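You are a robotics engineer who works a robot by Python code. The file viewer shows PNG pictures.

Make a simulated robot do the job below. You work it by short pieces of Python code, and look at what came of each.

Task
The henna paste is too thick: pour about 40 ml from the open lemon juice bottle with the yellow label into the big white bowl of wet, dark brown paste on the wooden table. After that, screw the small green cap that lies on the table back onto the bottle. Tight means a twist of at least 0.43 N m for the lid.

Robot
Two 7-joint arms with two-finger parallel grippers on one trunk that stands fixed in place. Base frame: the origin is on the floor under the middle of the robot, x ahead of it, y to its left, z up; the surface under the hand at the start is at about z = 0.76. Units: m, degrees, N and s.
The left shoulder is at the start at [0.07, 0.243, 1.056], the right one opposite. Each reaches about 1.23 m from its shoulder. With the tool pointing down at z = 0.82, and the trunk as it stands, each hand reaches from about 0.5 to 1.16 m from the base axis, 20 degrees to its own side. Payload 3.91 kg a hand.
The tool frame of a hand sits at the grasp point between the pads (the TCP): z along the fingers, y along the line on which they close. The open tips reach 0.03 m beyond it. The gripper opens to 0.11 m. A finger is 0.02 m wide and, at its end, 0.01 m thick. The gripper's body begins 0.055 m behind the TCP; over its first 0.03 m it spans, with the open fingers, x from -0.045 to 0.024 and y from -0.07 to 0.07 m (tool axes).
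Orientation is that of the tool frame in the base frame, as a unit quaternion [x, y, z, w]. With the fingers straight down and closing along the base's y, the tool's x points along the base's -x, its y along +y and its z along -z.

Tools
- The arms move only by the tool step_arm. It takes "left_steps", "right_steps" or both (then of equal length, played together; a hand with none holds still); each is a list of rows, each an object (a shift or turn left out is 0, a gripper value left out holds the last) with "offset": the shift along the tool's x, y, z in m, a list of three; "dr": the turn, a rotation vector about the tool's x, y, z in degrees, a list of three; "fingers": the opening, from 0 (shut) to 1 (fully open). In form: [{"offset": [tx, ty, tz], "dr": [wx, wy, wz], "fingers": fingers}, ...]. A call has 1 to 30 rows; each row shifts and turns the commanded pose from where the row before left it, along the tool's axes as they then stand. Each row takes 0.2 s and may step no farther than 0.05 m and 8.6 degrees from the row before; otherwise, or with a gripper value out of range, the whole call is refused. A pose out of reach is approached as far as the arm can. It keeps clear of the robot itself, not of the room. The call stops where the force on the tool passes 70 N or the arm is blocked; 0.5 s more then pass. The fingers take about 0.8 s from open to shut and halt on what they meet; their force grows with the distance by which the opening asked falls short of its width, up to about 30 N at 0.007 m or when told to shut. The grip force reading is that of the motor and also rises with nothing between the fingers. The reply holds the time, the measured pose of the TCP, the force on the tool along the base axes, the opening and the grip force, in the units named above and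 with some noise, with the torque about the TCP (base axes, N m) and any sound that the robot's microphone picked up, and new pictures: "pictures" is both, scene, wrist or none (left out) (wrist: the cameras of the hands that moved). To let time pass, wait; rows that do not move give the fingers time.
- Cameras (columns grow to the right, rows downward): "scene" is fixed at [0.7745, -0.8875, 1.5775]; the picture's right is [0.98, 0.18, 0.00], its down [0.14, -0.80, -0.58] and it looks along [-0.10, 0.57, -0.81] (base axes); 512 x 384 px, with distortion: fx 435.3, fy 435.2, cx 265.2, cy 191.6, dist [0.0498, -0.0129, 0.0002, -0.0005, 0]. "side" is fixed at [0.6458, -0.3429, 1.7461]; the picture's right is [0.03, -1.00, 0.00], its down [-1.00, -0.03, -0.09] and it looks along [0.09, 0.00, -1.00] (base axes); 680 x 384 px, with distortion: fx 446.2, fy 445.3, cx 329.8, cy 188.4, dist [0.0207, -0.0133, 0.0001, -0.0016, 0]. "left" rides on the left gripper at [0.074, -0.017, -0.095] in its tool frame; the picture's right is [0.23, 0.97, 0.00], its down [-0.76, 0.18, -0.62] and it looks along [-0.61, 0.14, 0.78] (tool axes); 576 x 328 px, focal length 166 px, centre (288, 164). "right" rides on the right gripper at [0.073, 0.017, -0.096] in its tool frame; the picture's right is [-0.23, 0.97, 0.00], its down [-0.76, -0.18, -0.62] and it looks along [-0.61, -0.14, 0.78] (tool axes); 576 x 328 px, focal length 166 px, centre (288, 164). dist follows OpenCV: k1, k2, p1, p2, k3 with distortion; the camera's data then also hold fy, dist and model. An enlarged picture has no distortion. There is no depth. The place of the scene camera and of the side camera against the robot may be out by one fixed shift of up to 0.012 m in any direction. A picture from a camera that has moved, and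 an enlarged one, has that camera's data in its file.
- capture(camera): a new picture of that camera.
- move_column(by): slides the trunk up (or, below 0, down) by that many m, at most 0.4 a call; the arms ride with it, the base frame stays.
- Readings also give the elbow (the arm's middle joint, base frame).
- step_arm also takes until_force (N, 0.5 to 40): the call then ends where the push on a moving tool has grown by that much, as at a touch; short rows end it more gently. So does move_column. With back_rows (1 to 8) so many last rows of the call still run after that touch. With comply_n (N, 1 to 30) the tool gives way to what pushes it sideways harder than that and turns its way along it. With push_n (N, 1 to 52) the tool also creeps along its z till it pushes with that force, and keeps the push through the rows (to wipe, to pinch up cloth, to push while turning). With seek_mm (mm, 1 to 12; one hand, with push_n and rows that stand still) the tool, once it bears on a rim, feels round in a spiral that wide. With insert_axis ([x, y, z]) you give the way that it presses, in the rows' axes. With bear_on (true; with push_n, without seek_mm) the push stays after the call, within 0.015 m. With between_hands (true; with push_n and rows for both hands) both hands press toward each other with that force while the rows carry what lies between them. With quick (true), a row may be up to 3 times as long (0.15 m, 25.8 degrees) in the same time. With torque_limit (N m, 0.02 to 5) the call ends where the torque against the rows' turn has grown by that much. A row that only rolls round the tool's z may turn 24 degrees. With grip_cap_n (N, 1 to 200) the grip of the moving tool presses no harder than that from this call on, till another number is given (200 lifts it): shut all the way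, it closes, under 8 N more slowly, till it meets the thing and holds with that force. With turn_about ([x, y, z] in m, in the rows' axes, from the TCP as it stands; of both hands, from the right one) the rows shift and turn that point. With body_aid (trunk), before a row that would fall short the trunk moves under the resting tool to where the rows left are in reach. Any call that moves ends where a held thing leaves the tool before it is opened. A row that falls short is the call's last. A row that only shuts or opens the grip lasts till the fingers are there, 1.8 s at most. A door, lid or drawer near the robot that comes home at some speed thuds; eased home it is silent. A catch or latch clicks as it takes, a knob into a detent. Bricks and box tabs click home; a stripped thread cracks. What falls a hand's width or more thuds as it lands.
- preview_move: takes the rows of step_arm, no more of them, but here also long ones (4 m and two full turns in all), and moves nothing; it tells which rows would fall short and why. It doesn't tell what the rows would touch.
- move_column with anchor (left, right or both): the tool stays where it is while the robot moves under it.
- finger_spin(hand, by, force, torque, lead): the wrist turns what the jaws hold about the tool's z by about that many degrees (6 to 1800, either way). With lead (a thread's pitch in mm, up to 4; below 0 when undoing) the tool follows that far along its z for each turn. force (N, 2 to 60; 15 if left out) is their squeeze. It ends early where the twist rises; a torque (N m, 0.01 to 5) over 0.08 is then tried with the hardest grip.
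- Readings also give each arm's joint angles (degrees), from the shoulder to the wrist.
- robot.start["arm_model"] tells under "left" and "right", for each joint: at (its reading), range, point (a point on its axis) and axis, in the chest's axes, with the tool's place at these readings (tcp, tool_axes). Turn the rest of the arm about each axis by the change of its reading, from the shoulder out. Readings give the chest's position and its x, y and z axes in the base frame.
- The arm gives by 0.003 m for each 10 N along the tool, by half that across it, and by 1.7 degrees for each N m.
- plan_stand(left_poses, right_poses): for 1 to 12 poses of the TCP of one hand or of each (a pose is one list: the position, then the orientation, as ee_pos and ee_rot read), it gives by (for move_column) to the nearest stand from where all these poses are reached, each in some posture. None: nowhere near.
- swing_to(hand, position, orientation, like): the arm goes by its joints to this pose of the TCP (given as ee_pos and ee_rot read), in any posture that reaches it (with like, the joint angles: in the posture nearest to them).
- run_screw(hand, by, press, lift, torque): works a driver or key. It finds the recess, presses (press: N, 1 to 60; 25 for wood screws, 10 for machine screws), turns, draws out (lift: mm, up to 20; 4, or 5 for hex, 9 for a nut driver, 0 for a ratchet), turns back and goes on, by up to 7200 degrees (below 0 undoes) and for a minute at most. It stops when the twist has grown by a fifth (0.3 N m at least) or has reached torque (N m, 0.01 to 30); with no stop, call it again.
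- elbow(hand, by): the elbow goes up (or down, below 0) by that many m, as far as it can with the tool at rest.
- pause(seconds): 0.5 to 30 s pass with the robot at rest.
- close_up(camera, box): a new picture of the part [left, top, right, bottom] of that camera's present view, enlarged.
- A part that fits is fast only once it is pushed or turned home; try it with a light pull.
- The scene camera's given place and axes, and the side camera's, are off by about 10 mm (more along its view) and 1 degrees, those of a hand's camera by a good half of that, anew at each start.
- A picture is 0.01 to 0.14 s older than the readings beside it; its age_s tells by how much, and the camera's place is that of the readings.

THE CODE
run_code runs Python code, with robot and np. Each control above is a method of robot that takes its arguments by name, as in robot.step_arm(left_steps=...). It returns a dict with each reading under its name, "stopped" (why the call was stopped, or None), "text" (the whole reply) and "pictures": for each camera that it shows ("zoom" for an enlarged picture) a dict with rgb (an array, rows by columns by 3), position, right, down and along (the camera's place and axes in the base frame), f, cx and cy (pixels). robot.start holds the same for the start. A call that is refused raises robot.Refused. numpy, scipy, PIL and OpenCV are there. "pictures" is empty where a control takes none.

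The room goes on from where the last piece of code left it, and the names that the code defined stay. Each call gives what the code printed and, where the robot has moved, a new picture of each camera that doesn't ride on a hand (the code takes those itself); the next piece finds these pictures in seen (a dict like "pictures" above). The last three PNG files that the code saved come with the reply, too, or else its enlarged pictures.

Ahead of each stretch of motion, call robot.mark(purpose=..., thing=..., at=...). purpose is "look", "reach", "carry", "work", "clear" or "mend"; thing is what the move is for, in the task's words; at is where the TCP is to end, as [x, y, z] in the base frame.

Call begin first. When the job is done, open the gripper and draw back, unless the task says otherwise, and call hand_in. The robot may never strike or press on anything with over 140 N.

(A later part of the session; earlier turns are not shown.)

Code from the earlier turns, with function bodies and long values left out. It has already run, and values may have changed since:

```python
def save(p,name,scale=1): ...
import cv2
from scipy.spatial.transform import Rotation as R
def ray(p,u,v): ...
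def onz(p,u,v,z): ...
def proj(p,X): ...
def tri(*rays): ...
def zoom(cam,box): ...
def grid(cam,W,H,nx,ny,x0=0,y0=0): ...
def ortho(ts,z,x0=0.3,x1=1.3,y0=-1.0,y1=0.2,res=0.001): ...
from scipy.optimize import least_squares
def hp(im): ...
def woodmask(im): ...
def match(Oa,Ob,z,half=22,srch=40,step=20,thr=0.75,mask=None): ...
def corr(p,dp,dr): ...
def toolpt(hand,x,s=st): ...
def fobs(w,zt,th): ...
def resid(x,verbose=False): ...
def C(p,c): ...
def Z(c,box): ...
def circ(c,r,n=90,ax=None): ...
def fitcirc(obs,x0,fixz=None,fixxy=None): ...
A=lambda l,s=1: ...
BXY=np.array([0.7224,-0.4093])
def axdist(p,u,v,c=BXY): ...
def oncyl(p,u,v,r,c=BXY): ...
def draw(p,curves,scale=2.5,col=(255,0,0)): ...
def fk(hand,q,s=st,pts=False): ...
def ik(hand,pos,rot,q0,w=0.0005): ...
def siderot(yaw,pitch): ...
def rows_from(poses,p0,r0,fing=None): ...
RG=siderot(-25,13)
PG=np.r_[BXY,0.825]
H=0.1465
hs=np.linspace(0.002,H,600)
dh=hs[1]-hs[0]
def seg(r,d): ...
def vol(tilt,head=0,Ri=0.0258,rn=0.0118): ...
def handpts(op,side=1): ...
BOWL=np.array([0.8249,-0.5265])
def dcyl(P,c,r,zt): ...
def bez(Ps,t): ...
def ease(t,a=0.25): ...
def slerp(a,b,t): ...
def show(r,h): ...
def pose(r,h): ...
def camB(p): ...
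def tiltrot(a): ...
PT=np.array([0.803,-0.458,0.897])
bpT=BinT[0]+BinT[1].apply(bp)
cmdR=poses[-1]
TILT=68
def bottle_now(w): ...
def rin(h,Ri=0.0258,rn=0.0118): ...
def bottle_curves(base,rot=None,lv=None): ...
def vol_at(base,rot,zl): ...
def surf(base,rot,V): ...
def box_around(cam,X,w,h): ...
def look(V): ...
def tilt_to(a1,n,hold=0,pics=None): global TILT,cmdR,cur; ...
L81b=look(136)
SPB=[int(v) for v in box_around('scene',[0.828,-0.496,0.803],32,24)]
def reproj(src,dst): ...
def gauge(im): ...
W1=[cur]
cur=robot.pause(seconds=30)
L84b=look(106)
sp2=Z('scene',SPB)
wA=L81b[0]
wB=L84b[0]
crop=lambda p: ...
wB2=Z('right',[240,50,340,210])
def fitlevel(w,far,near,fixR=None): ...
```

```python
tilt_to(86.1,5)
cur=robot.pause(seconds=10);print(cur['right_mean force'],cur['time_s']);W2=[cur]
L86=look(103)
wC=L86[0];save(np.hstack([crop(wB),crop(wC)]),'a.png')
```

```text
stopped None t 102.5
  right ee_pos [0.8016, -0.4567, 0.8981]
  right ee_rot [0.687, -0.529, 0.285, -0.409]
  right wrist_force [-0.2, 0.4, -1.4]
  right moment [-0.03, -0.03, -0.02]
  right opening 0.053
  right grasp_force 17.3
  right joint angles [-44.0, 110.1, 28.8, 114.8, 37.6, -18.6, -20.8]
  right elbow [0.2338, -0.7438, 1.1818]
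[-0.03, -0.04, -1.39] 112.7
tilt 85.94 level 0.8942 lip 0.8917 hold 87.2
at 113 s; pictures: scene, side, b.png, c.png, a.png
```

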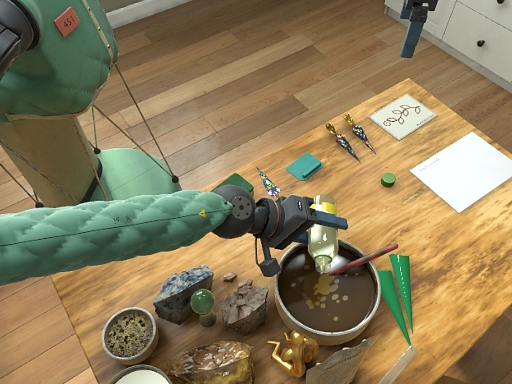

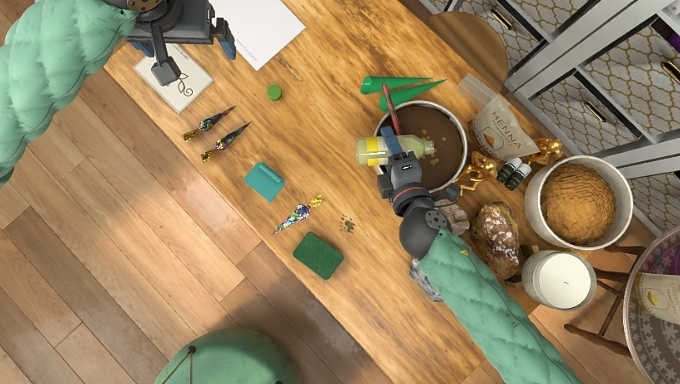

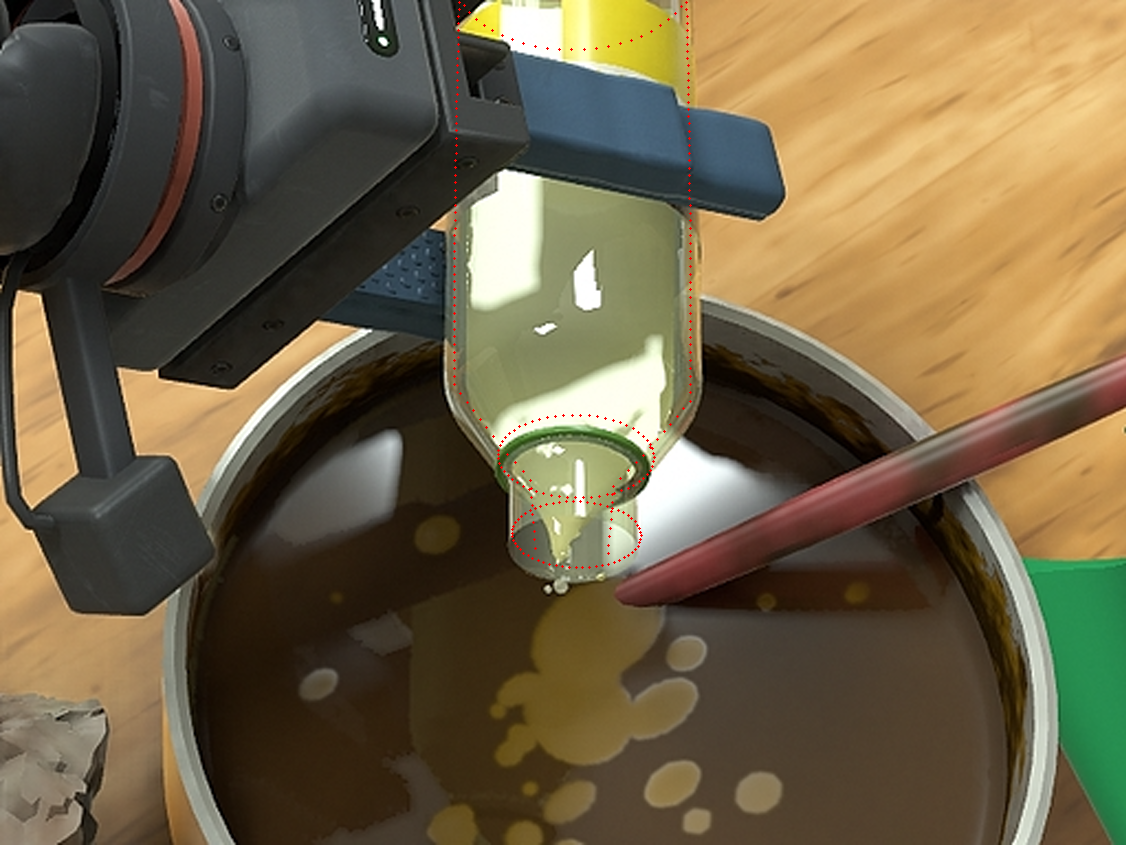

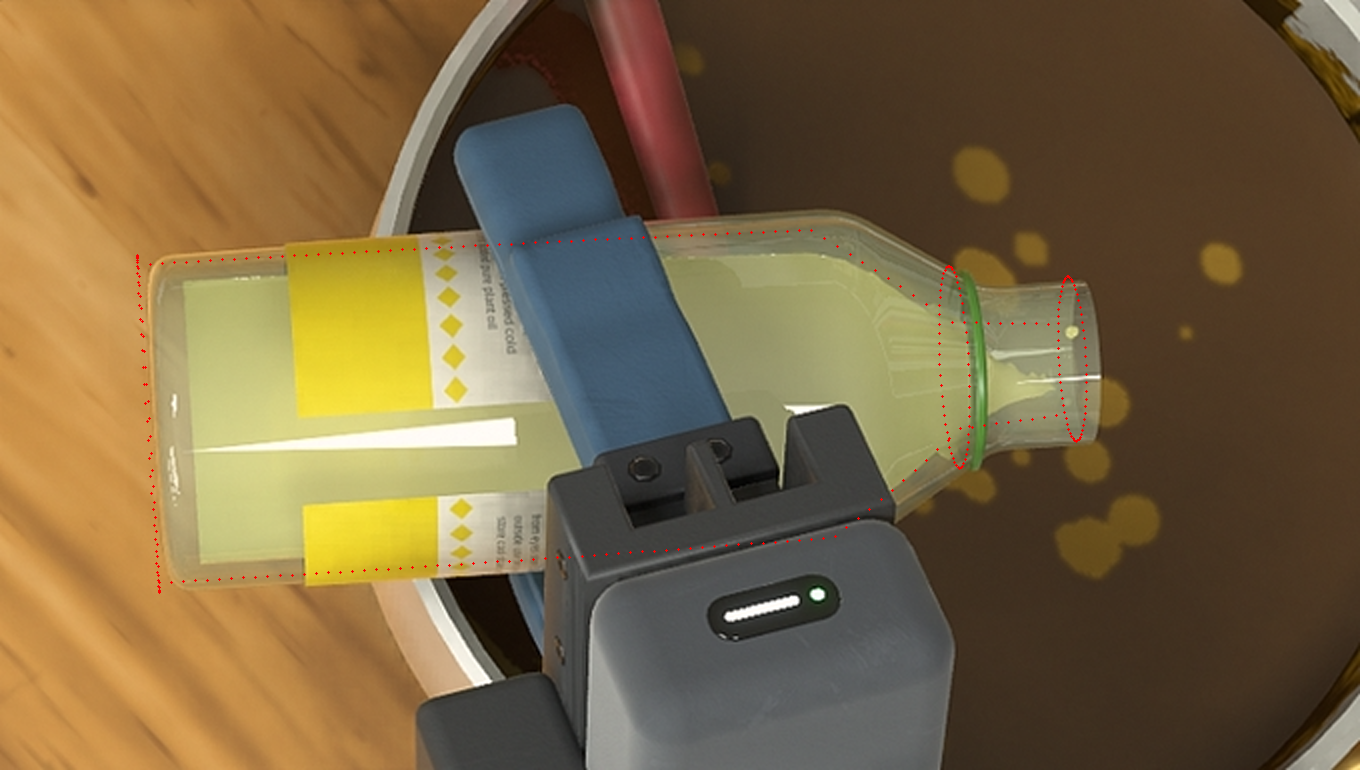

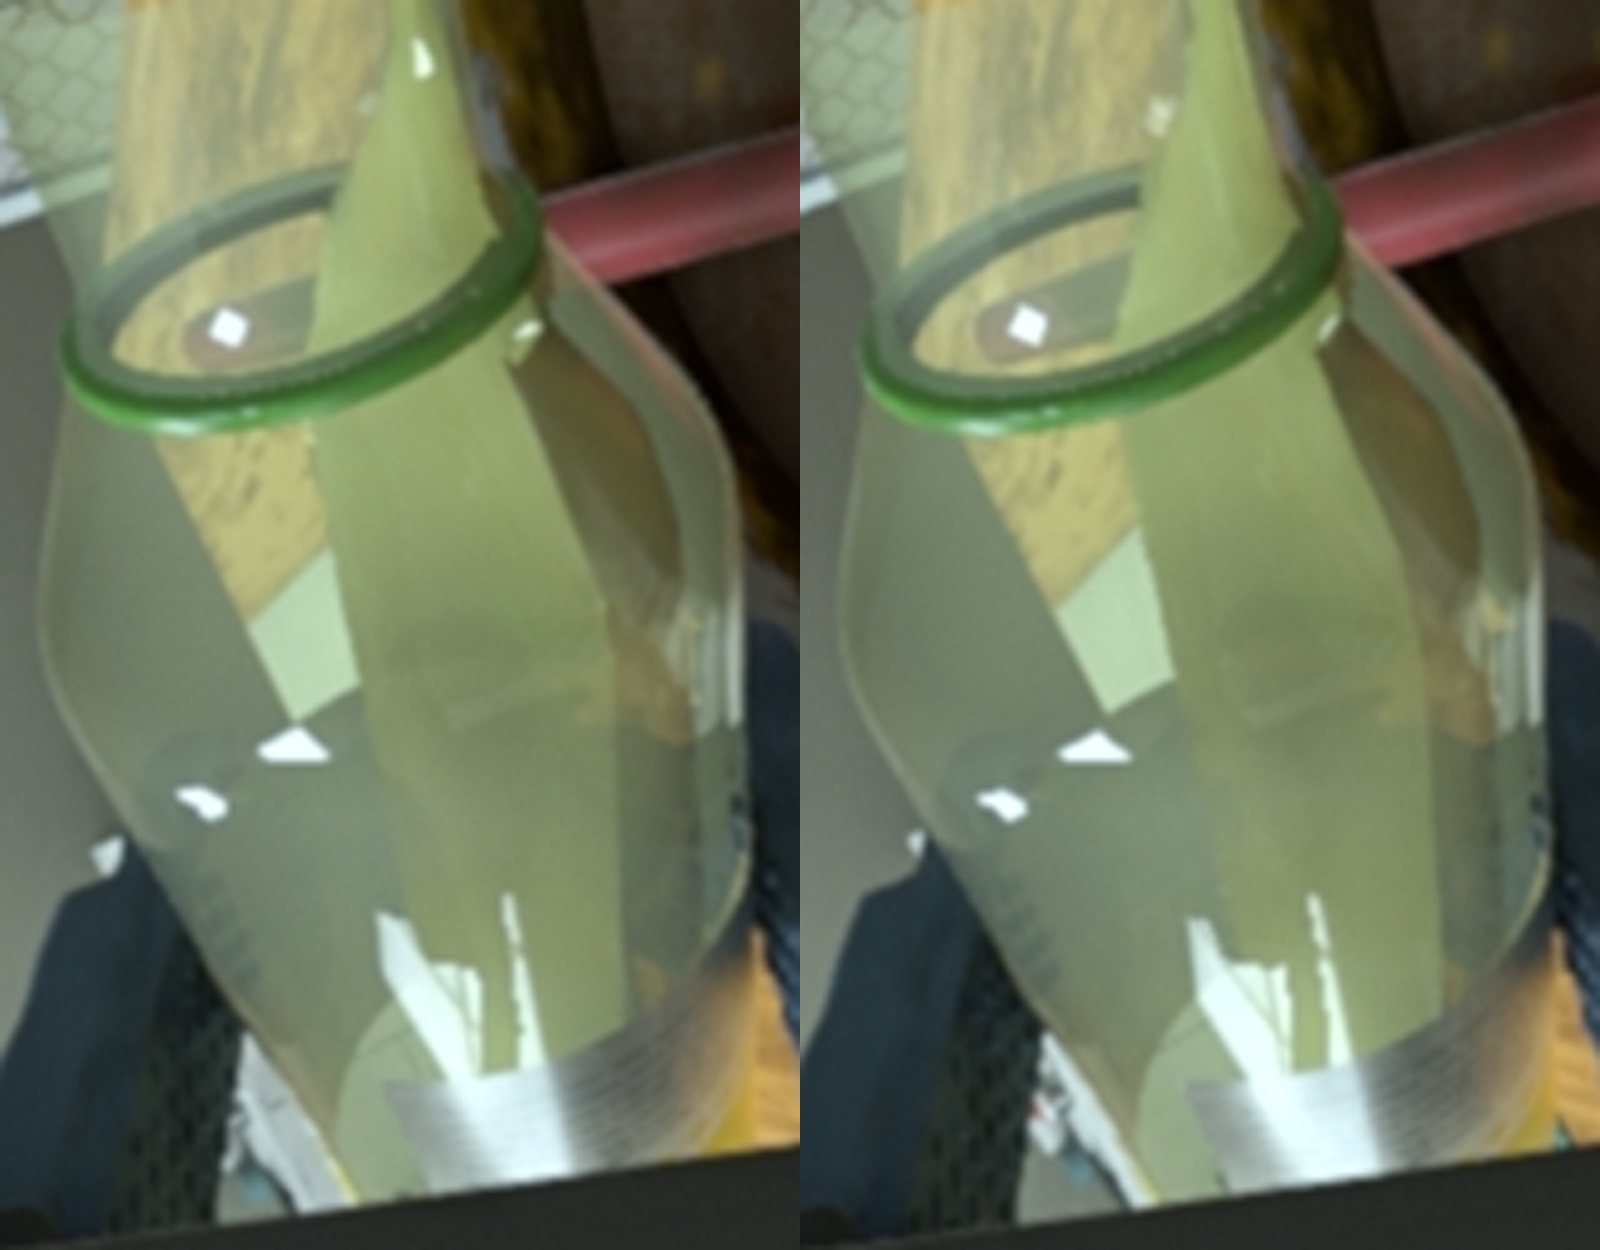

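```python
cur=robot.pause(seconds=30);print(cur['right_mean force'],cur['left_mean force'],cur['time_s']);W2.append(cur)
wD=Z('right',[130,0,430,220])
from scipy.ndimage import gaussian_filter
def edges(w,guess,sgn):
    c=crop(w).astype(float);y=gaussian_filter(c[...,1]-c[...,2],(12,4));out=[]
    for u,v in guess:
        g=np.gradient(y[v])*sgn;out.append((int(u-18+np.argmax(g[u-18:u+19])),v))
    return out
for w,f,n in[(wA,[(328,610),(343,780),(355,860)],[(608,760),(607,850),(603,930)]),(wB,[(345,610),(380,780),(395,860)],[(617,760),(620,850),(622,930)]),(wC,[(362,610),(397,780),(415,860)],[(628,760),(634,850),(638,930)]),(wD,[(362,610),(397,780),(415,860)],[(628,760),(634,850),(638,930)])]:
    f=edges(w,f,1);n=edges(w,n,-1);print(f,n);fitlevel(w,f,n)
```

```text
[-0.01, -0.03, -1.4] [-0.01, -0.02, 0.04] 142.7
[(327, 610), (352, 780), (369, 860)] [(605, 760), (607, 850), (602, 930)]
level 0.9007 head 0.0008 R 0.0225 V25.8 141.6 V23 109.4 h [0.0889 0.0669 0.0555 0.0987 0.0904 0.0813] [-0.1254  0.521  -0.4034 -0.1813  0.2603 -0.0713]
[(346, 610), (379, 780), (395, 860)] [(616, 760), (617, 850), (621, 930)]
level 0.8972 head 0.0029 R 0.0224 V25.8 122.3 V23 93.1 h [0.0883 0.065  0.0516 0.0982 0.0889 0.0797] [-0.6428  0.1204  0.5342  0.1301 -0.1576  0.0156]
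[(360, 610), (397, 780), (418, 860)] [(629, 760), (635, 850), (640, 930)]
level 0.8948 head 0.0031 R 0.0225 V25.8 107.0 V23 80.1 h [0.0874 0.0632 0.05   0.0969 0.0875 0.0778] [-0.3476  0.4717 -0.1228 -0.06    0.0069  0.0518]
[(363, 610), (396, 780), (418, 860)] [(630, 760), (635, 850), (640, 930)]
level 0.8947 head 0.0031 R 0.0225 V25.8 106.6 V23 79.8 h [0.0877 0.0629 0.0499 0.0969 0.0874 0.0777] [-0.9427  0.9169  0.0245  0.0218 -0.0319  0.0114]
at 143 s; pictures: scene, side, 118_zoom.png
```

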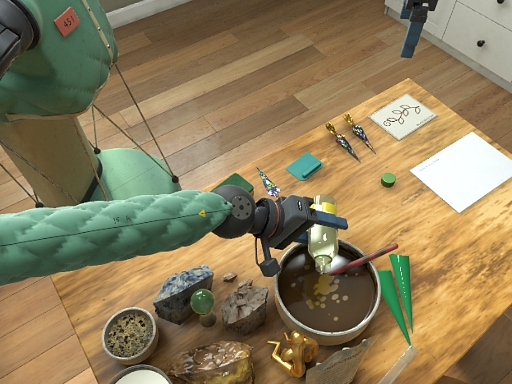

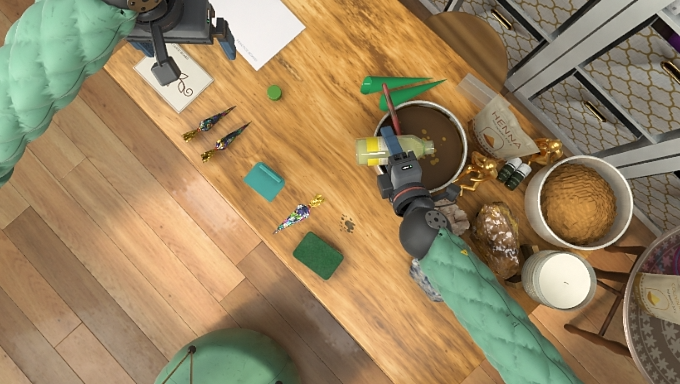

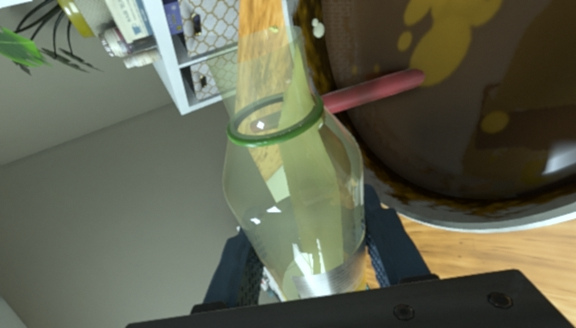

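```python
tilt_to(87.0,3)
cur=robot.pause(seconds=8);print(cur['right_mean force'],cur['time_s']);W3=[cur]
wE=Z('right',[130,0,430,220]);print(np.degrees(np.arccos(bottle_now(wE)[1].apply([0,0,1])[2])))
f=edges(wE,[(368,610),(406,780),(428,860)],1);n=edges(wE,[(637,760),(643,850),(648,930)],-1);print(f,n);fitlevel(wE,f,n)
```

```text
stopped None t 143.5
  right ee_pos [0.8007, -0.4563, 0.8975]
  right ee_rot [0.682, -0.53, 0.28, -0.418]
  right wrist_force [0.2, -0.1, -0.4]
  right moment [-0.01, 0.02, -0.01]
  right opening 0.0534
  right grasp_force 18.0
  right joint angles [-44.7, 109.5, 29.5, 114.8, 37.2, -18.0, -20.2]
  right elbow [0.2327, -0.7434, 1.1738]
[0.05, 0.06, -1.25] 151.7
87.06516012740367
[(373, 610), (412, 780), (430, 860)] [(636, 760), (642, 850), (647, 930)]
level 0.8927 head 0.0033 R 0.0225 V25.8 98.1 V23 72.6 h [0.0872 0.0626 0.0481 0.0964 0.0867 0.0766] [-0.8143  0.0678  0.7444  0.1098  0.0138 -0.1215]
at 152 s; pictures: scene, side, 122_zoom.png
```

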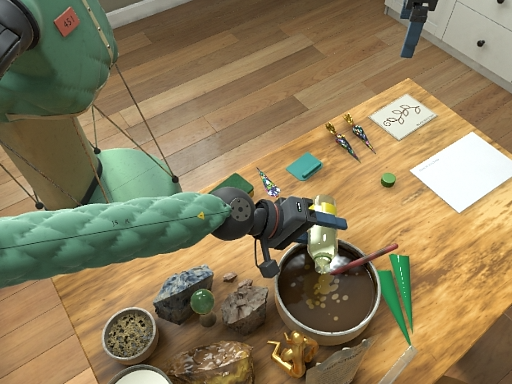

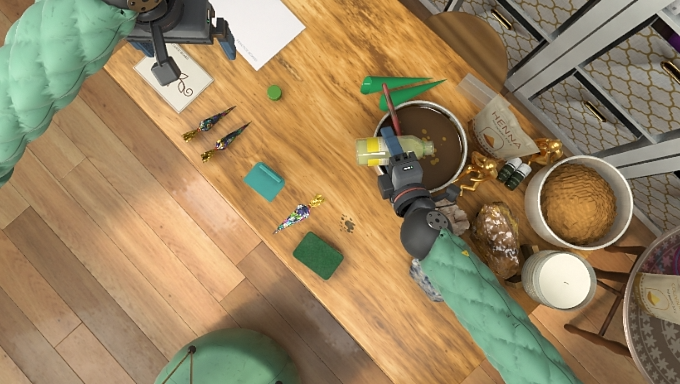

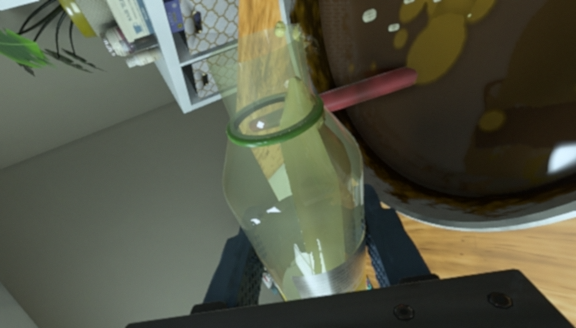

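```python
N=24;poses=[];PD=PG+[0,0,.005]
for i in range(1,N+1):
    s=1-ease((i-6)/(N-6),0.3);a=TILT*(1-ease(i/(N-3),0.25))
    poses.append((bez([PD,PG+[0,0,.06],PG+[0.01,0,.09],PT],s),tiltrot(a)))
cl=[dcyl(p+r.apply(np.vstack([handpts(.054),bpT])),BOWL,.1,.83) for p,r in poses];print(np.round(cl,3));assert min(cl)>0.012
robot.mark(purpose='carry',thing='lemon juice bottle',at=[float(v) for v in PG])
cur=robot.step_arm(right_steps=rows_from(poses,*cmdR));show(cur,'right');cmdR=poses[-1];TILT=0
wF=Z('right',[130,0,430,220]);base,rot=bottle_now(wF);print(base,rot.apply([0,0,1]))
save(draw(wF,bottle_curves(base,rot,lv=.047),2.4),'a.png')
s1=Z('scene',[256,190,310,256]);save(draw(s1,bottle_curves(base,rot,lv=.047),2.2),'b.png')
save(Z('side',[350,85,490,215]),'c.png',2)
```

```text
[0.019 0.019 0.019 0.018 0.018 0.018 0.019 0.02  0.02  0.021 0.025 0.028
 0.03  0.031 0.03  0.029 0.028 0.024 0.02  0.018 0.018 0.016 0.014 0.014]
stopped None t 157.7
  right ee_pos [0.7212, -0.409, 0.8319]
  right ee_rot [0.764, -0.169, 0.608, 0.135]
  right wrist_force [0.3, 0.3, -0.7]
  right moment [0.01, 0.0, 0.02]
  right opening 0.0534
  right grasp_force 17.6
  right joint angles [-52.3, 135.9, 16.4, 129.5, 5.8, -83.9, -39.5]
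  right elbow [0.4038, -0.6139, 1.268]
[ 0.7229 -0.4086  0.7633] [0.0029 0.0018 1.    ]
at 158 s; pictures: scene, side, a.png, b.png, c.png
```

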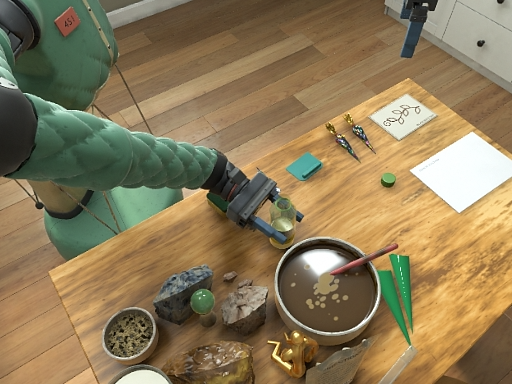

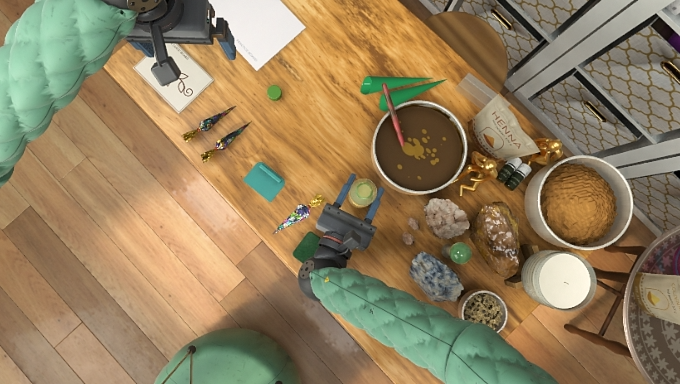

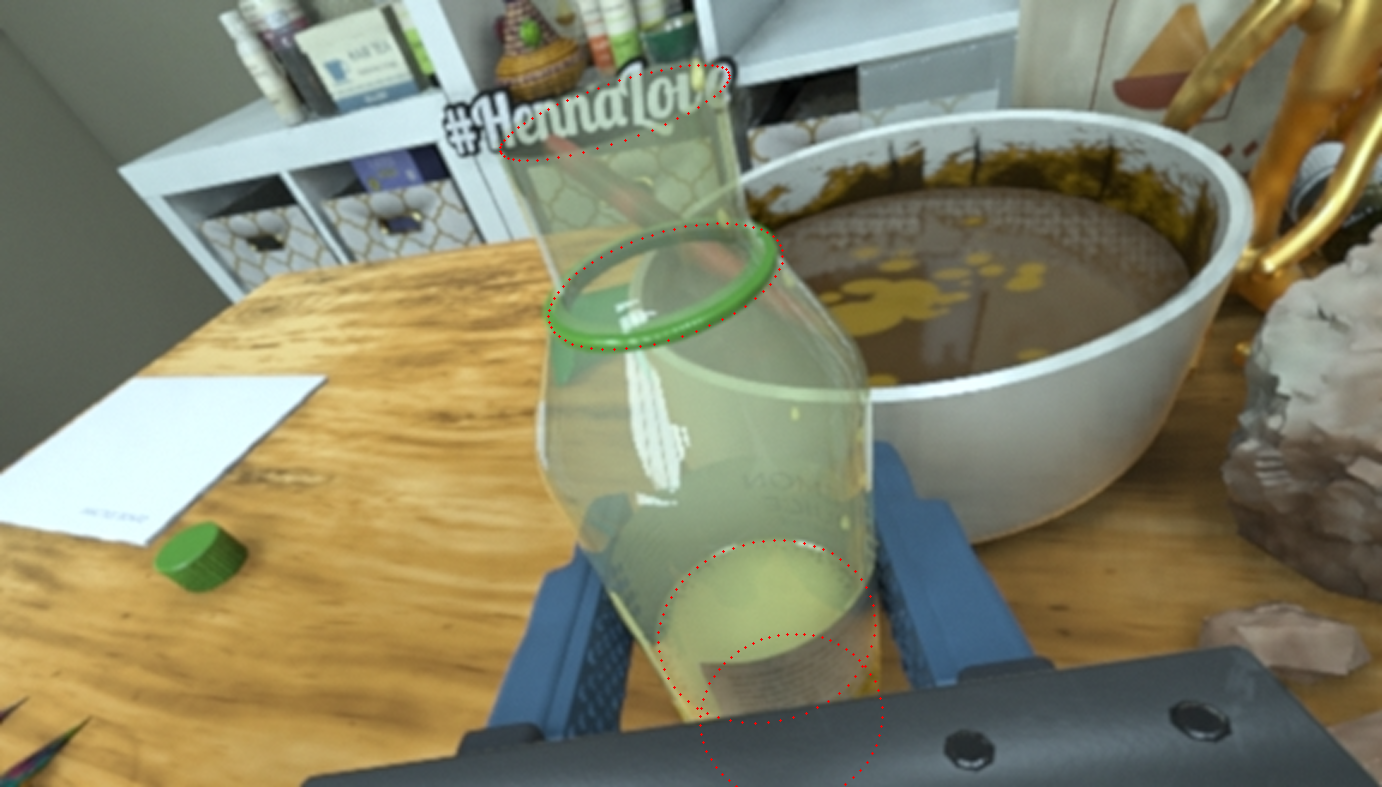

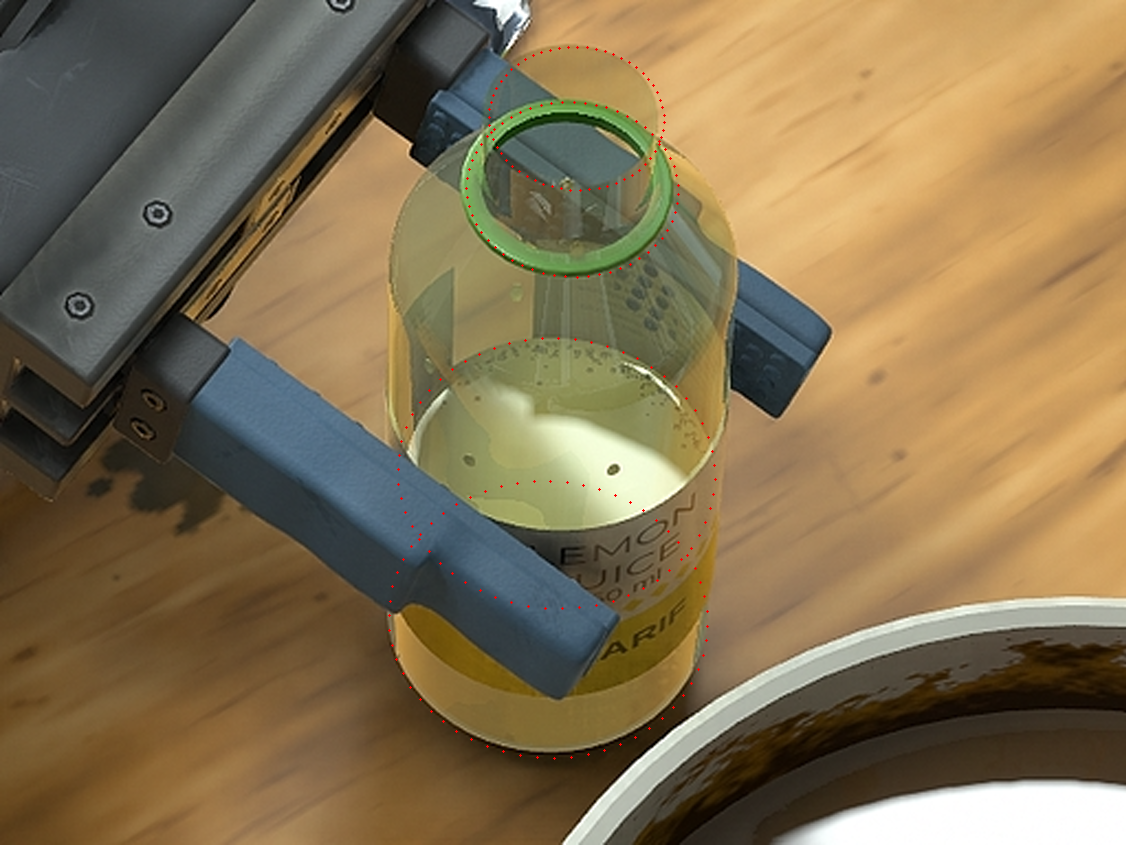

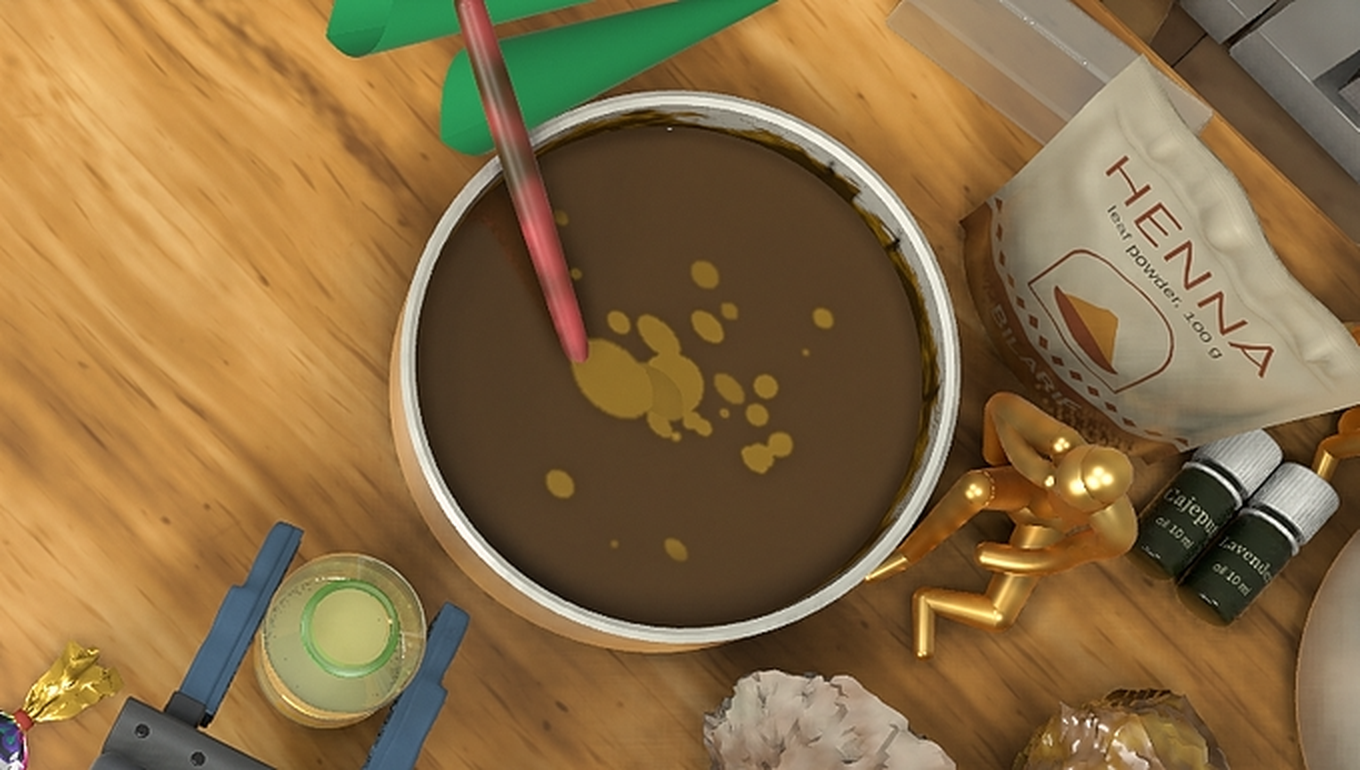

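```python
dn=[float(v) for v in RG.inv().apply([0,0,-0.0015])]
cur=robot.step_arm(right_steps=[{'offset':dn}]*4,until_force=3);show(cur,'right')
wF=Z('right',[130,0,430,220]);base,rot=bottle_now(wF);print(base,rot.apply([0,0,1]))
c1=Z('scene',[368,165,408,195]);c2=Z('side',[250,78,300,106]);c3=Z('left',[225,62,280,96])
u,v=proj(C(robot.capture(camera='right')['pictures']['right'],'right'),[0.9467,-0.2116,0.77])[0];c4=Z('right',[u-36,v-20,u+36,v+20])
cv=[circ([0.9467,-0.2116,0.7765],.0152,40),circ([0.9467,-0.2116,0.759],.0155,40)]
pad=lambda im:cv2.resize(im,(int(im.shape[1]*500/im.shape[0]),500))
r1=np.hstack([pad(draw(c1,cv,1.3)),pad(draw(c2,cv,1.3))]);r2=np.hstack([pad(draw(c3,cv,1.525)),pad(draw(c4,cv,1.525))])
save(r1,'a.png');save(r2,'b.png');print(r1.shape,r2.shape)
```

```text
stopped stopped in row 4 (right hand): the force on the tool changed by as much as was asked; the commanded pose now lies on the row's line, as far along as the tool got t 159.1
  right ee_pos [0.7204, -0.4085, 0.8278]
  right ee_rot [0.764, -0.169, 0.608, 0.135]
  right wrist_force [0.3, 0.0, 0.8]
  right moment [0.02, 0.04, 0.02]
  right opening 0.0534
  right grasp_force 17.6
  right joint angles [-52.9, 135.9, 16.4, 129.4, 5.5, -84.1, -39.2]
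  right elbow [0.4055, -0.6147, 1.2629]
[ 0.7217 -0.4091  0.7586] [0.003  0.0014 1.    ]
(500, 1551, 3) (500, 1756, 3)
at 159 s; pictures: scene, side, a.png, b.png
```

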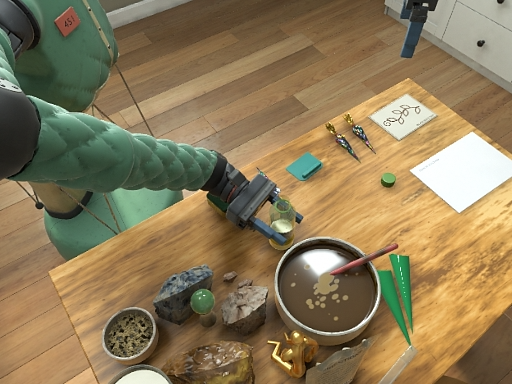

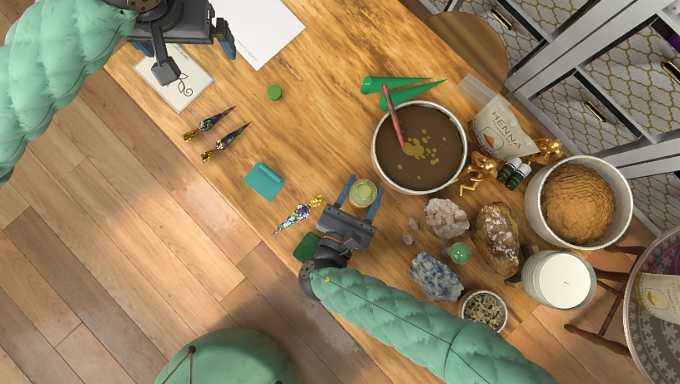

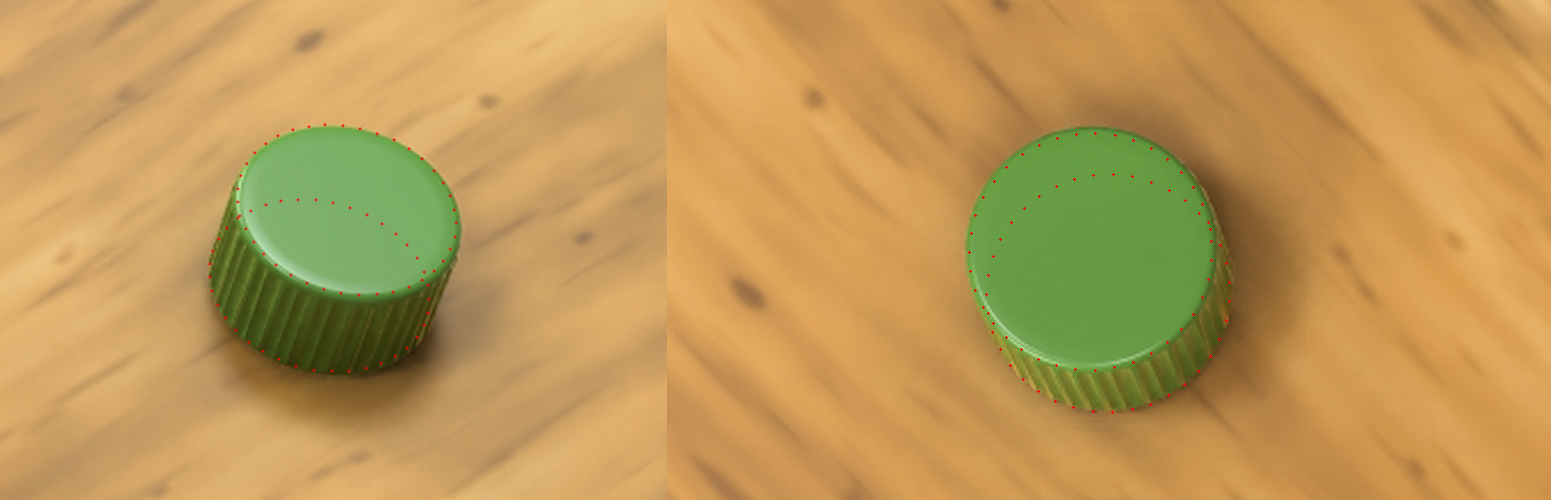

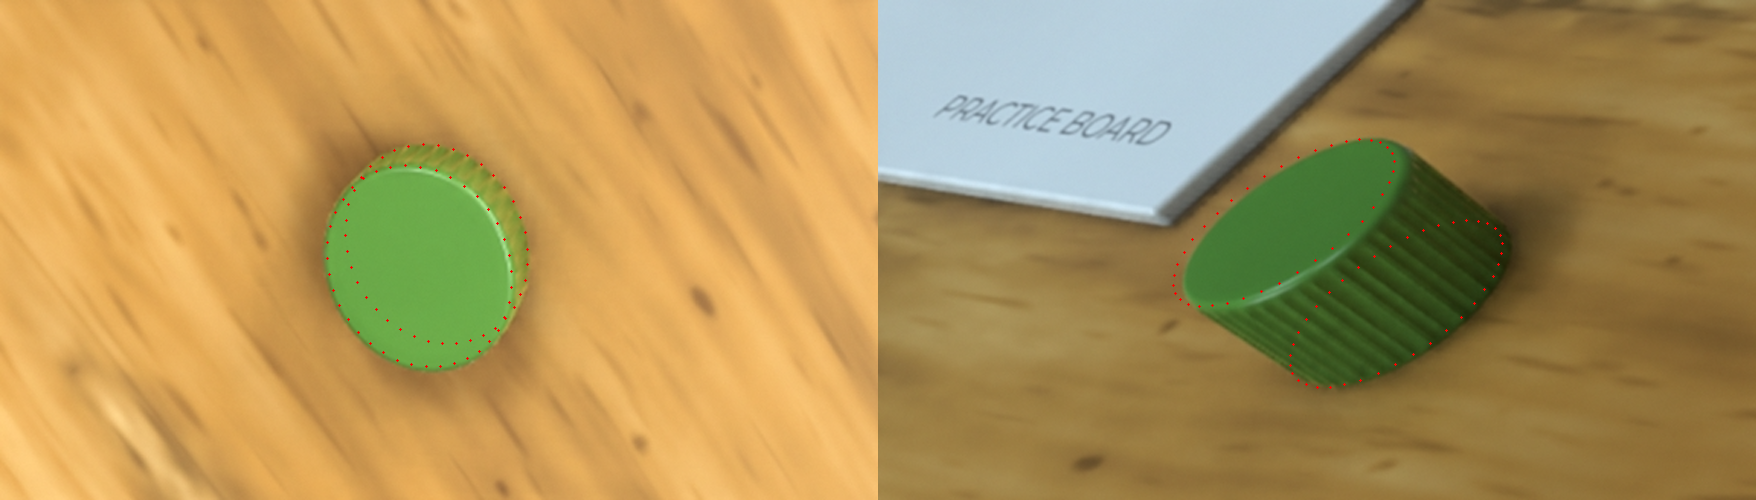

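```python
s1=Z('scene',[230,170,330,256]);s2=Z('side',[310,160,410,250])
for ua,ub in[((165,62),(1240-768,455)),((112,122),(1310-768,510))]:
    X,e=tri(ray(s1,ua[0]/1.5,ua[1]/1.5),ray(s2,ub[0]/1.5,ub[1]/1.5));print(X,e,np.linalg.norm(X[:2]-BXY))
def down(yaw): return R.from_euler('z',yaw,degrees=True)*R.from_quat([0,1,0,0])
CAP=np.array([0.947,-0.2118])
q=cur['left_joint angles']
for P_,y in[([*CAP,.95],30),([*CAP,.792],60),([.85,-.3,.95],70),([*BXY,.96],80),([*BXY,.922],80)]:
    q,e=ik('left',np.array(P_),down(y),q);print(np.round(q),round(e,4),fk('left',q,pts=True)[2][3])
pl,rl=pose(cur,'left');print(pl,rl.as_quat())
ps=[(np.array([*CAP,.85]),down(70)),(np.array([*CAP,.792]),down(70)),(np.array([.9,-.25,.95]),down(70)),(np.array([*BXY,.96]),down(80)),(np.array([*BXY,.925]),down(80))]+[(np.array([*BXY,.921]),down(80-60*k)) for k in range(1,6)]
print(robot.preview_move(left_steps=rows_from(ps,pl,rl,0.3))['text'])
```

```text
[ 0.6476 -0.3893  0.931 ] [np.float64(0.0016359811033389265), np.float64(0.0016359811033388805)] 0.07738958678629697
[ 0.6344 -0.4095  0.9262] [np.float64(0.0034036888187811954), np.float64(0.0034036888187811013)] 0.08798243311392101
[  86.   -8.  -67.   44.   70. -104.   79.] 0.0002 [0.6001 0.1337 1.0354]
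[ 76.  -8. -68.  44.  63. -96. 108.] 0.0002 [0.5891 0.1363 0.9447]
[  82.  -11.  -63.   56.   66. -108.  131.] 0.0002 [0.5905 0.1043 0.9991]
[  79.  -19.  -63.   63.   66. -111.  155.] 0.0002 [0.5647 0.0352 0.9819]
[  77.  -18.  -65.   63.   64. -110.  154.] 0.0 [0.5629 0.0403 0.9598]
[ 0.9057 -0.1312  1.1248] [-0.001  1.     0.001 -0.001]
every row is in reach
at 159 s; pictures: scene, side, 137_zoom.png, 138_zoom.png
```

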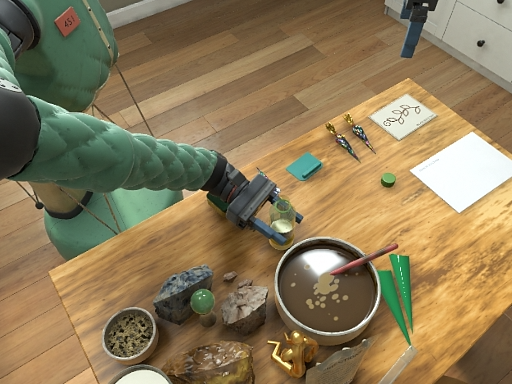

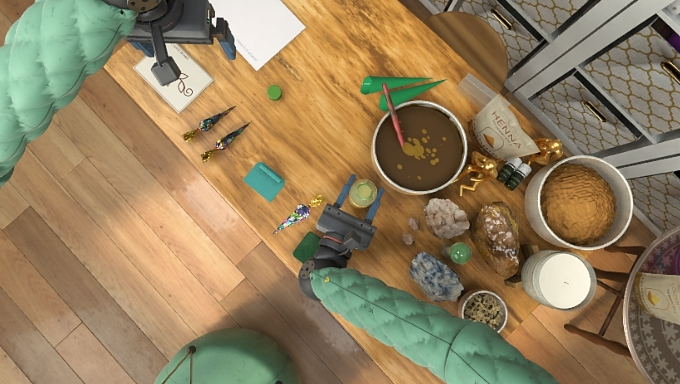

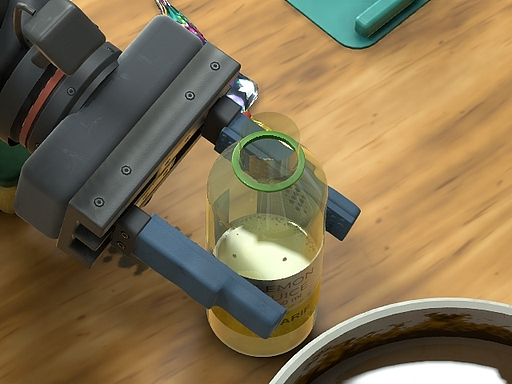

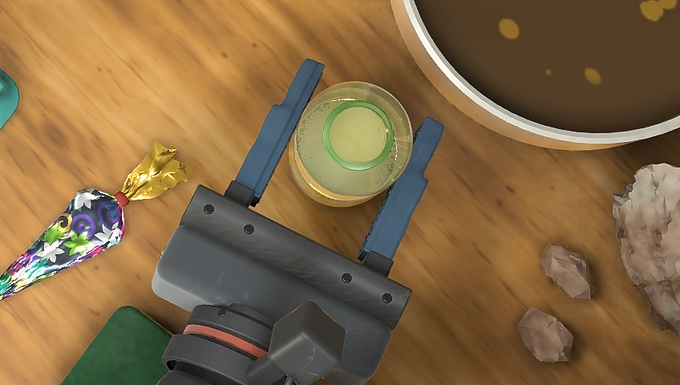

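```python
YC=75
N=16;PA=np.array([*CAP,.822]);poses=[];fing=[]
cmdL=(np.array([0.9058,-0.1313,1.125]),down(0))
for i in range(1,N+1):
    s=ease(i/N,0.3);poses.append((bez([cmdL[0],[*CAP,1.0],PA],s),down(YC*ease(i/(N-2),0.25))));fing.append(1-0.5*s)
robot.mark(purpose='reach',thing='small green cap',at=[float(CAP[0]),float(CAP[1]),0.792])
cur=robot.step_arm(left_steps=rows_from(poses,*cmdL,fing));show(cur,'left');cmdL=poses[-1]
def tips(p,r,op):
    return [p+r.apply(np.linspace([-.0096,s*op/2,.0298],[.0096,s*op/2,.0298],8)) for s in(-1,1)]
lw=Z('left',[200,50,380,170]);p,r=pose(cur,'left')
cv=[circ([*CAP,0.7765],.0155,40),circ([*CAP,0.7585],.0157,40)]+tips(p,r,cur['left_opening'])
c1=Z('scene',[355,130,425,195]);c4=Z('right',[u-70,v-55,u+60,v+25])
save(draw(lw,cv,2.2),'a.png');save(draw(c1,cv,2),'b.png');save(draw(c4,cv,2.2),'c.png')
```

```text
stopped None t 163.7
  left ee_pos [0.946, -0.2091, 0.8253]
  left ee_rot [-0.608, 0.794, 0.0, -0.001]
  left wrist_force [-0.4, 0.6, -0.4]
  left moment [-0.02, 0.01, -0.01]
  left opening 0.0536
  left grasp_force 0.0
  left joint angles [83.1, -3.8, -79.3, 50.1, 77.3, -93.5, 127.7]
  left elbow [0.6071, 0.1694, 0.9999]
at 164 s; pictures: scene, side, a.png, b.png, c.png
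```

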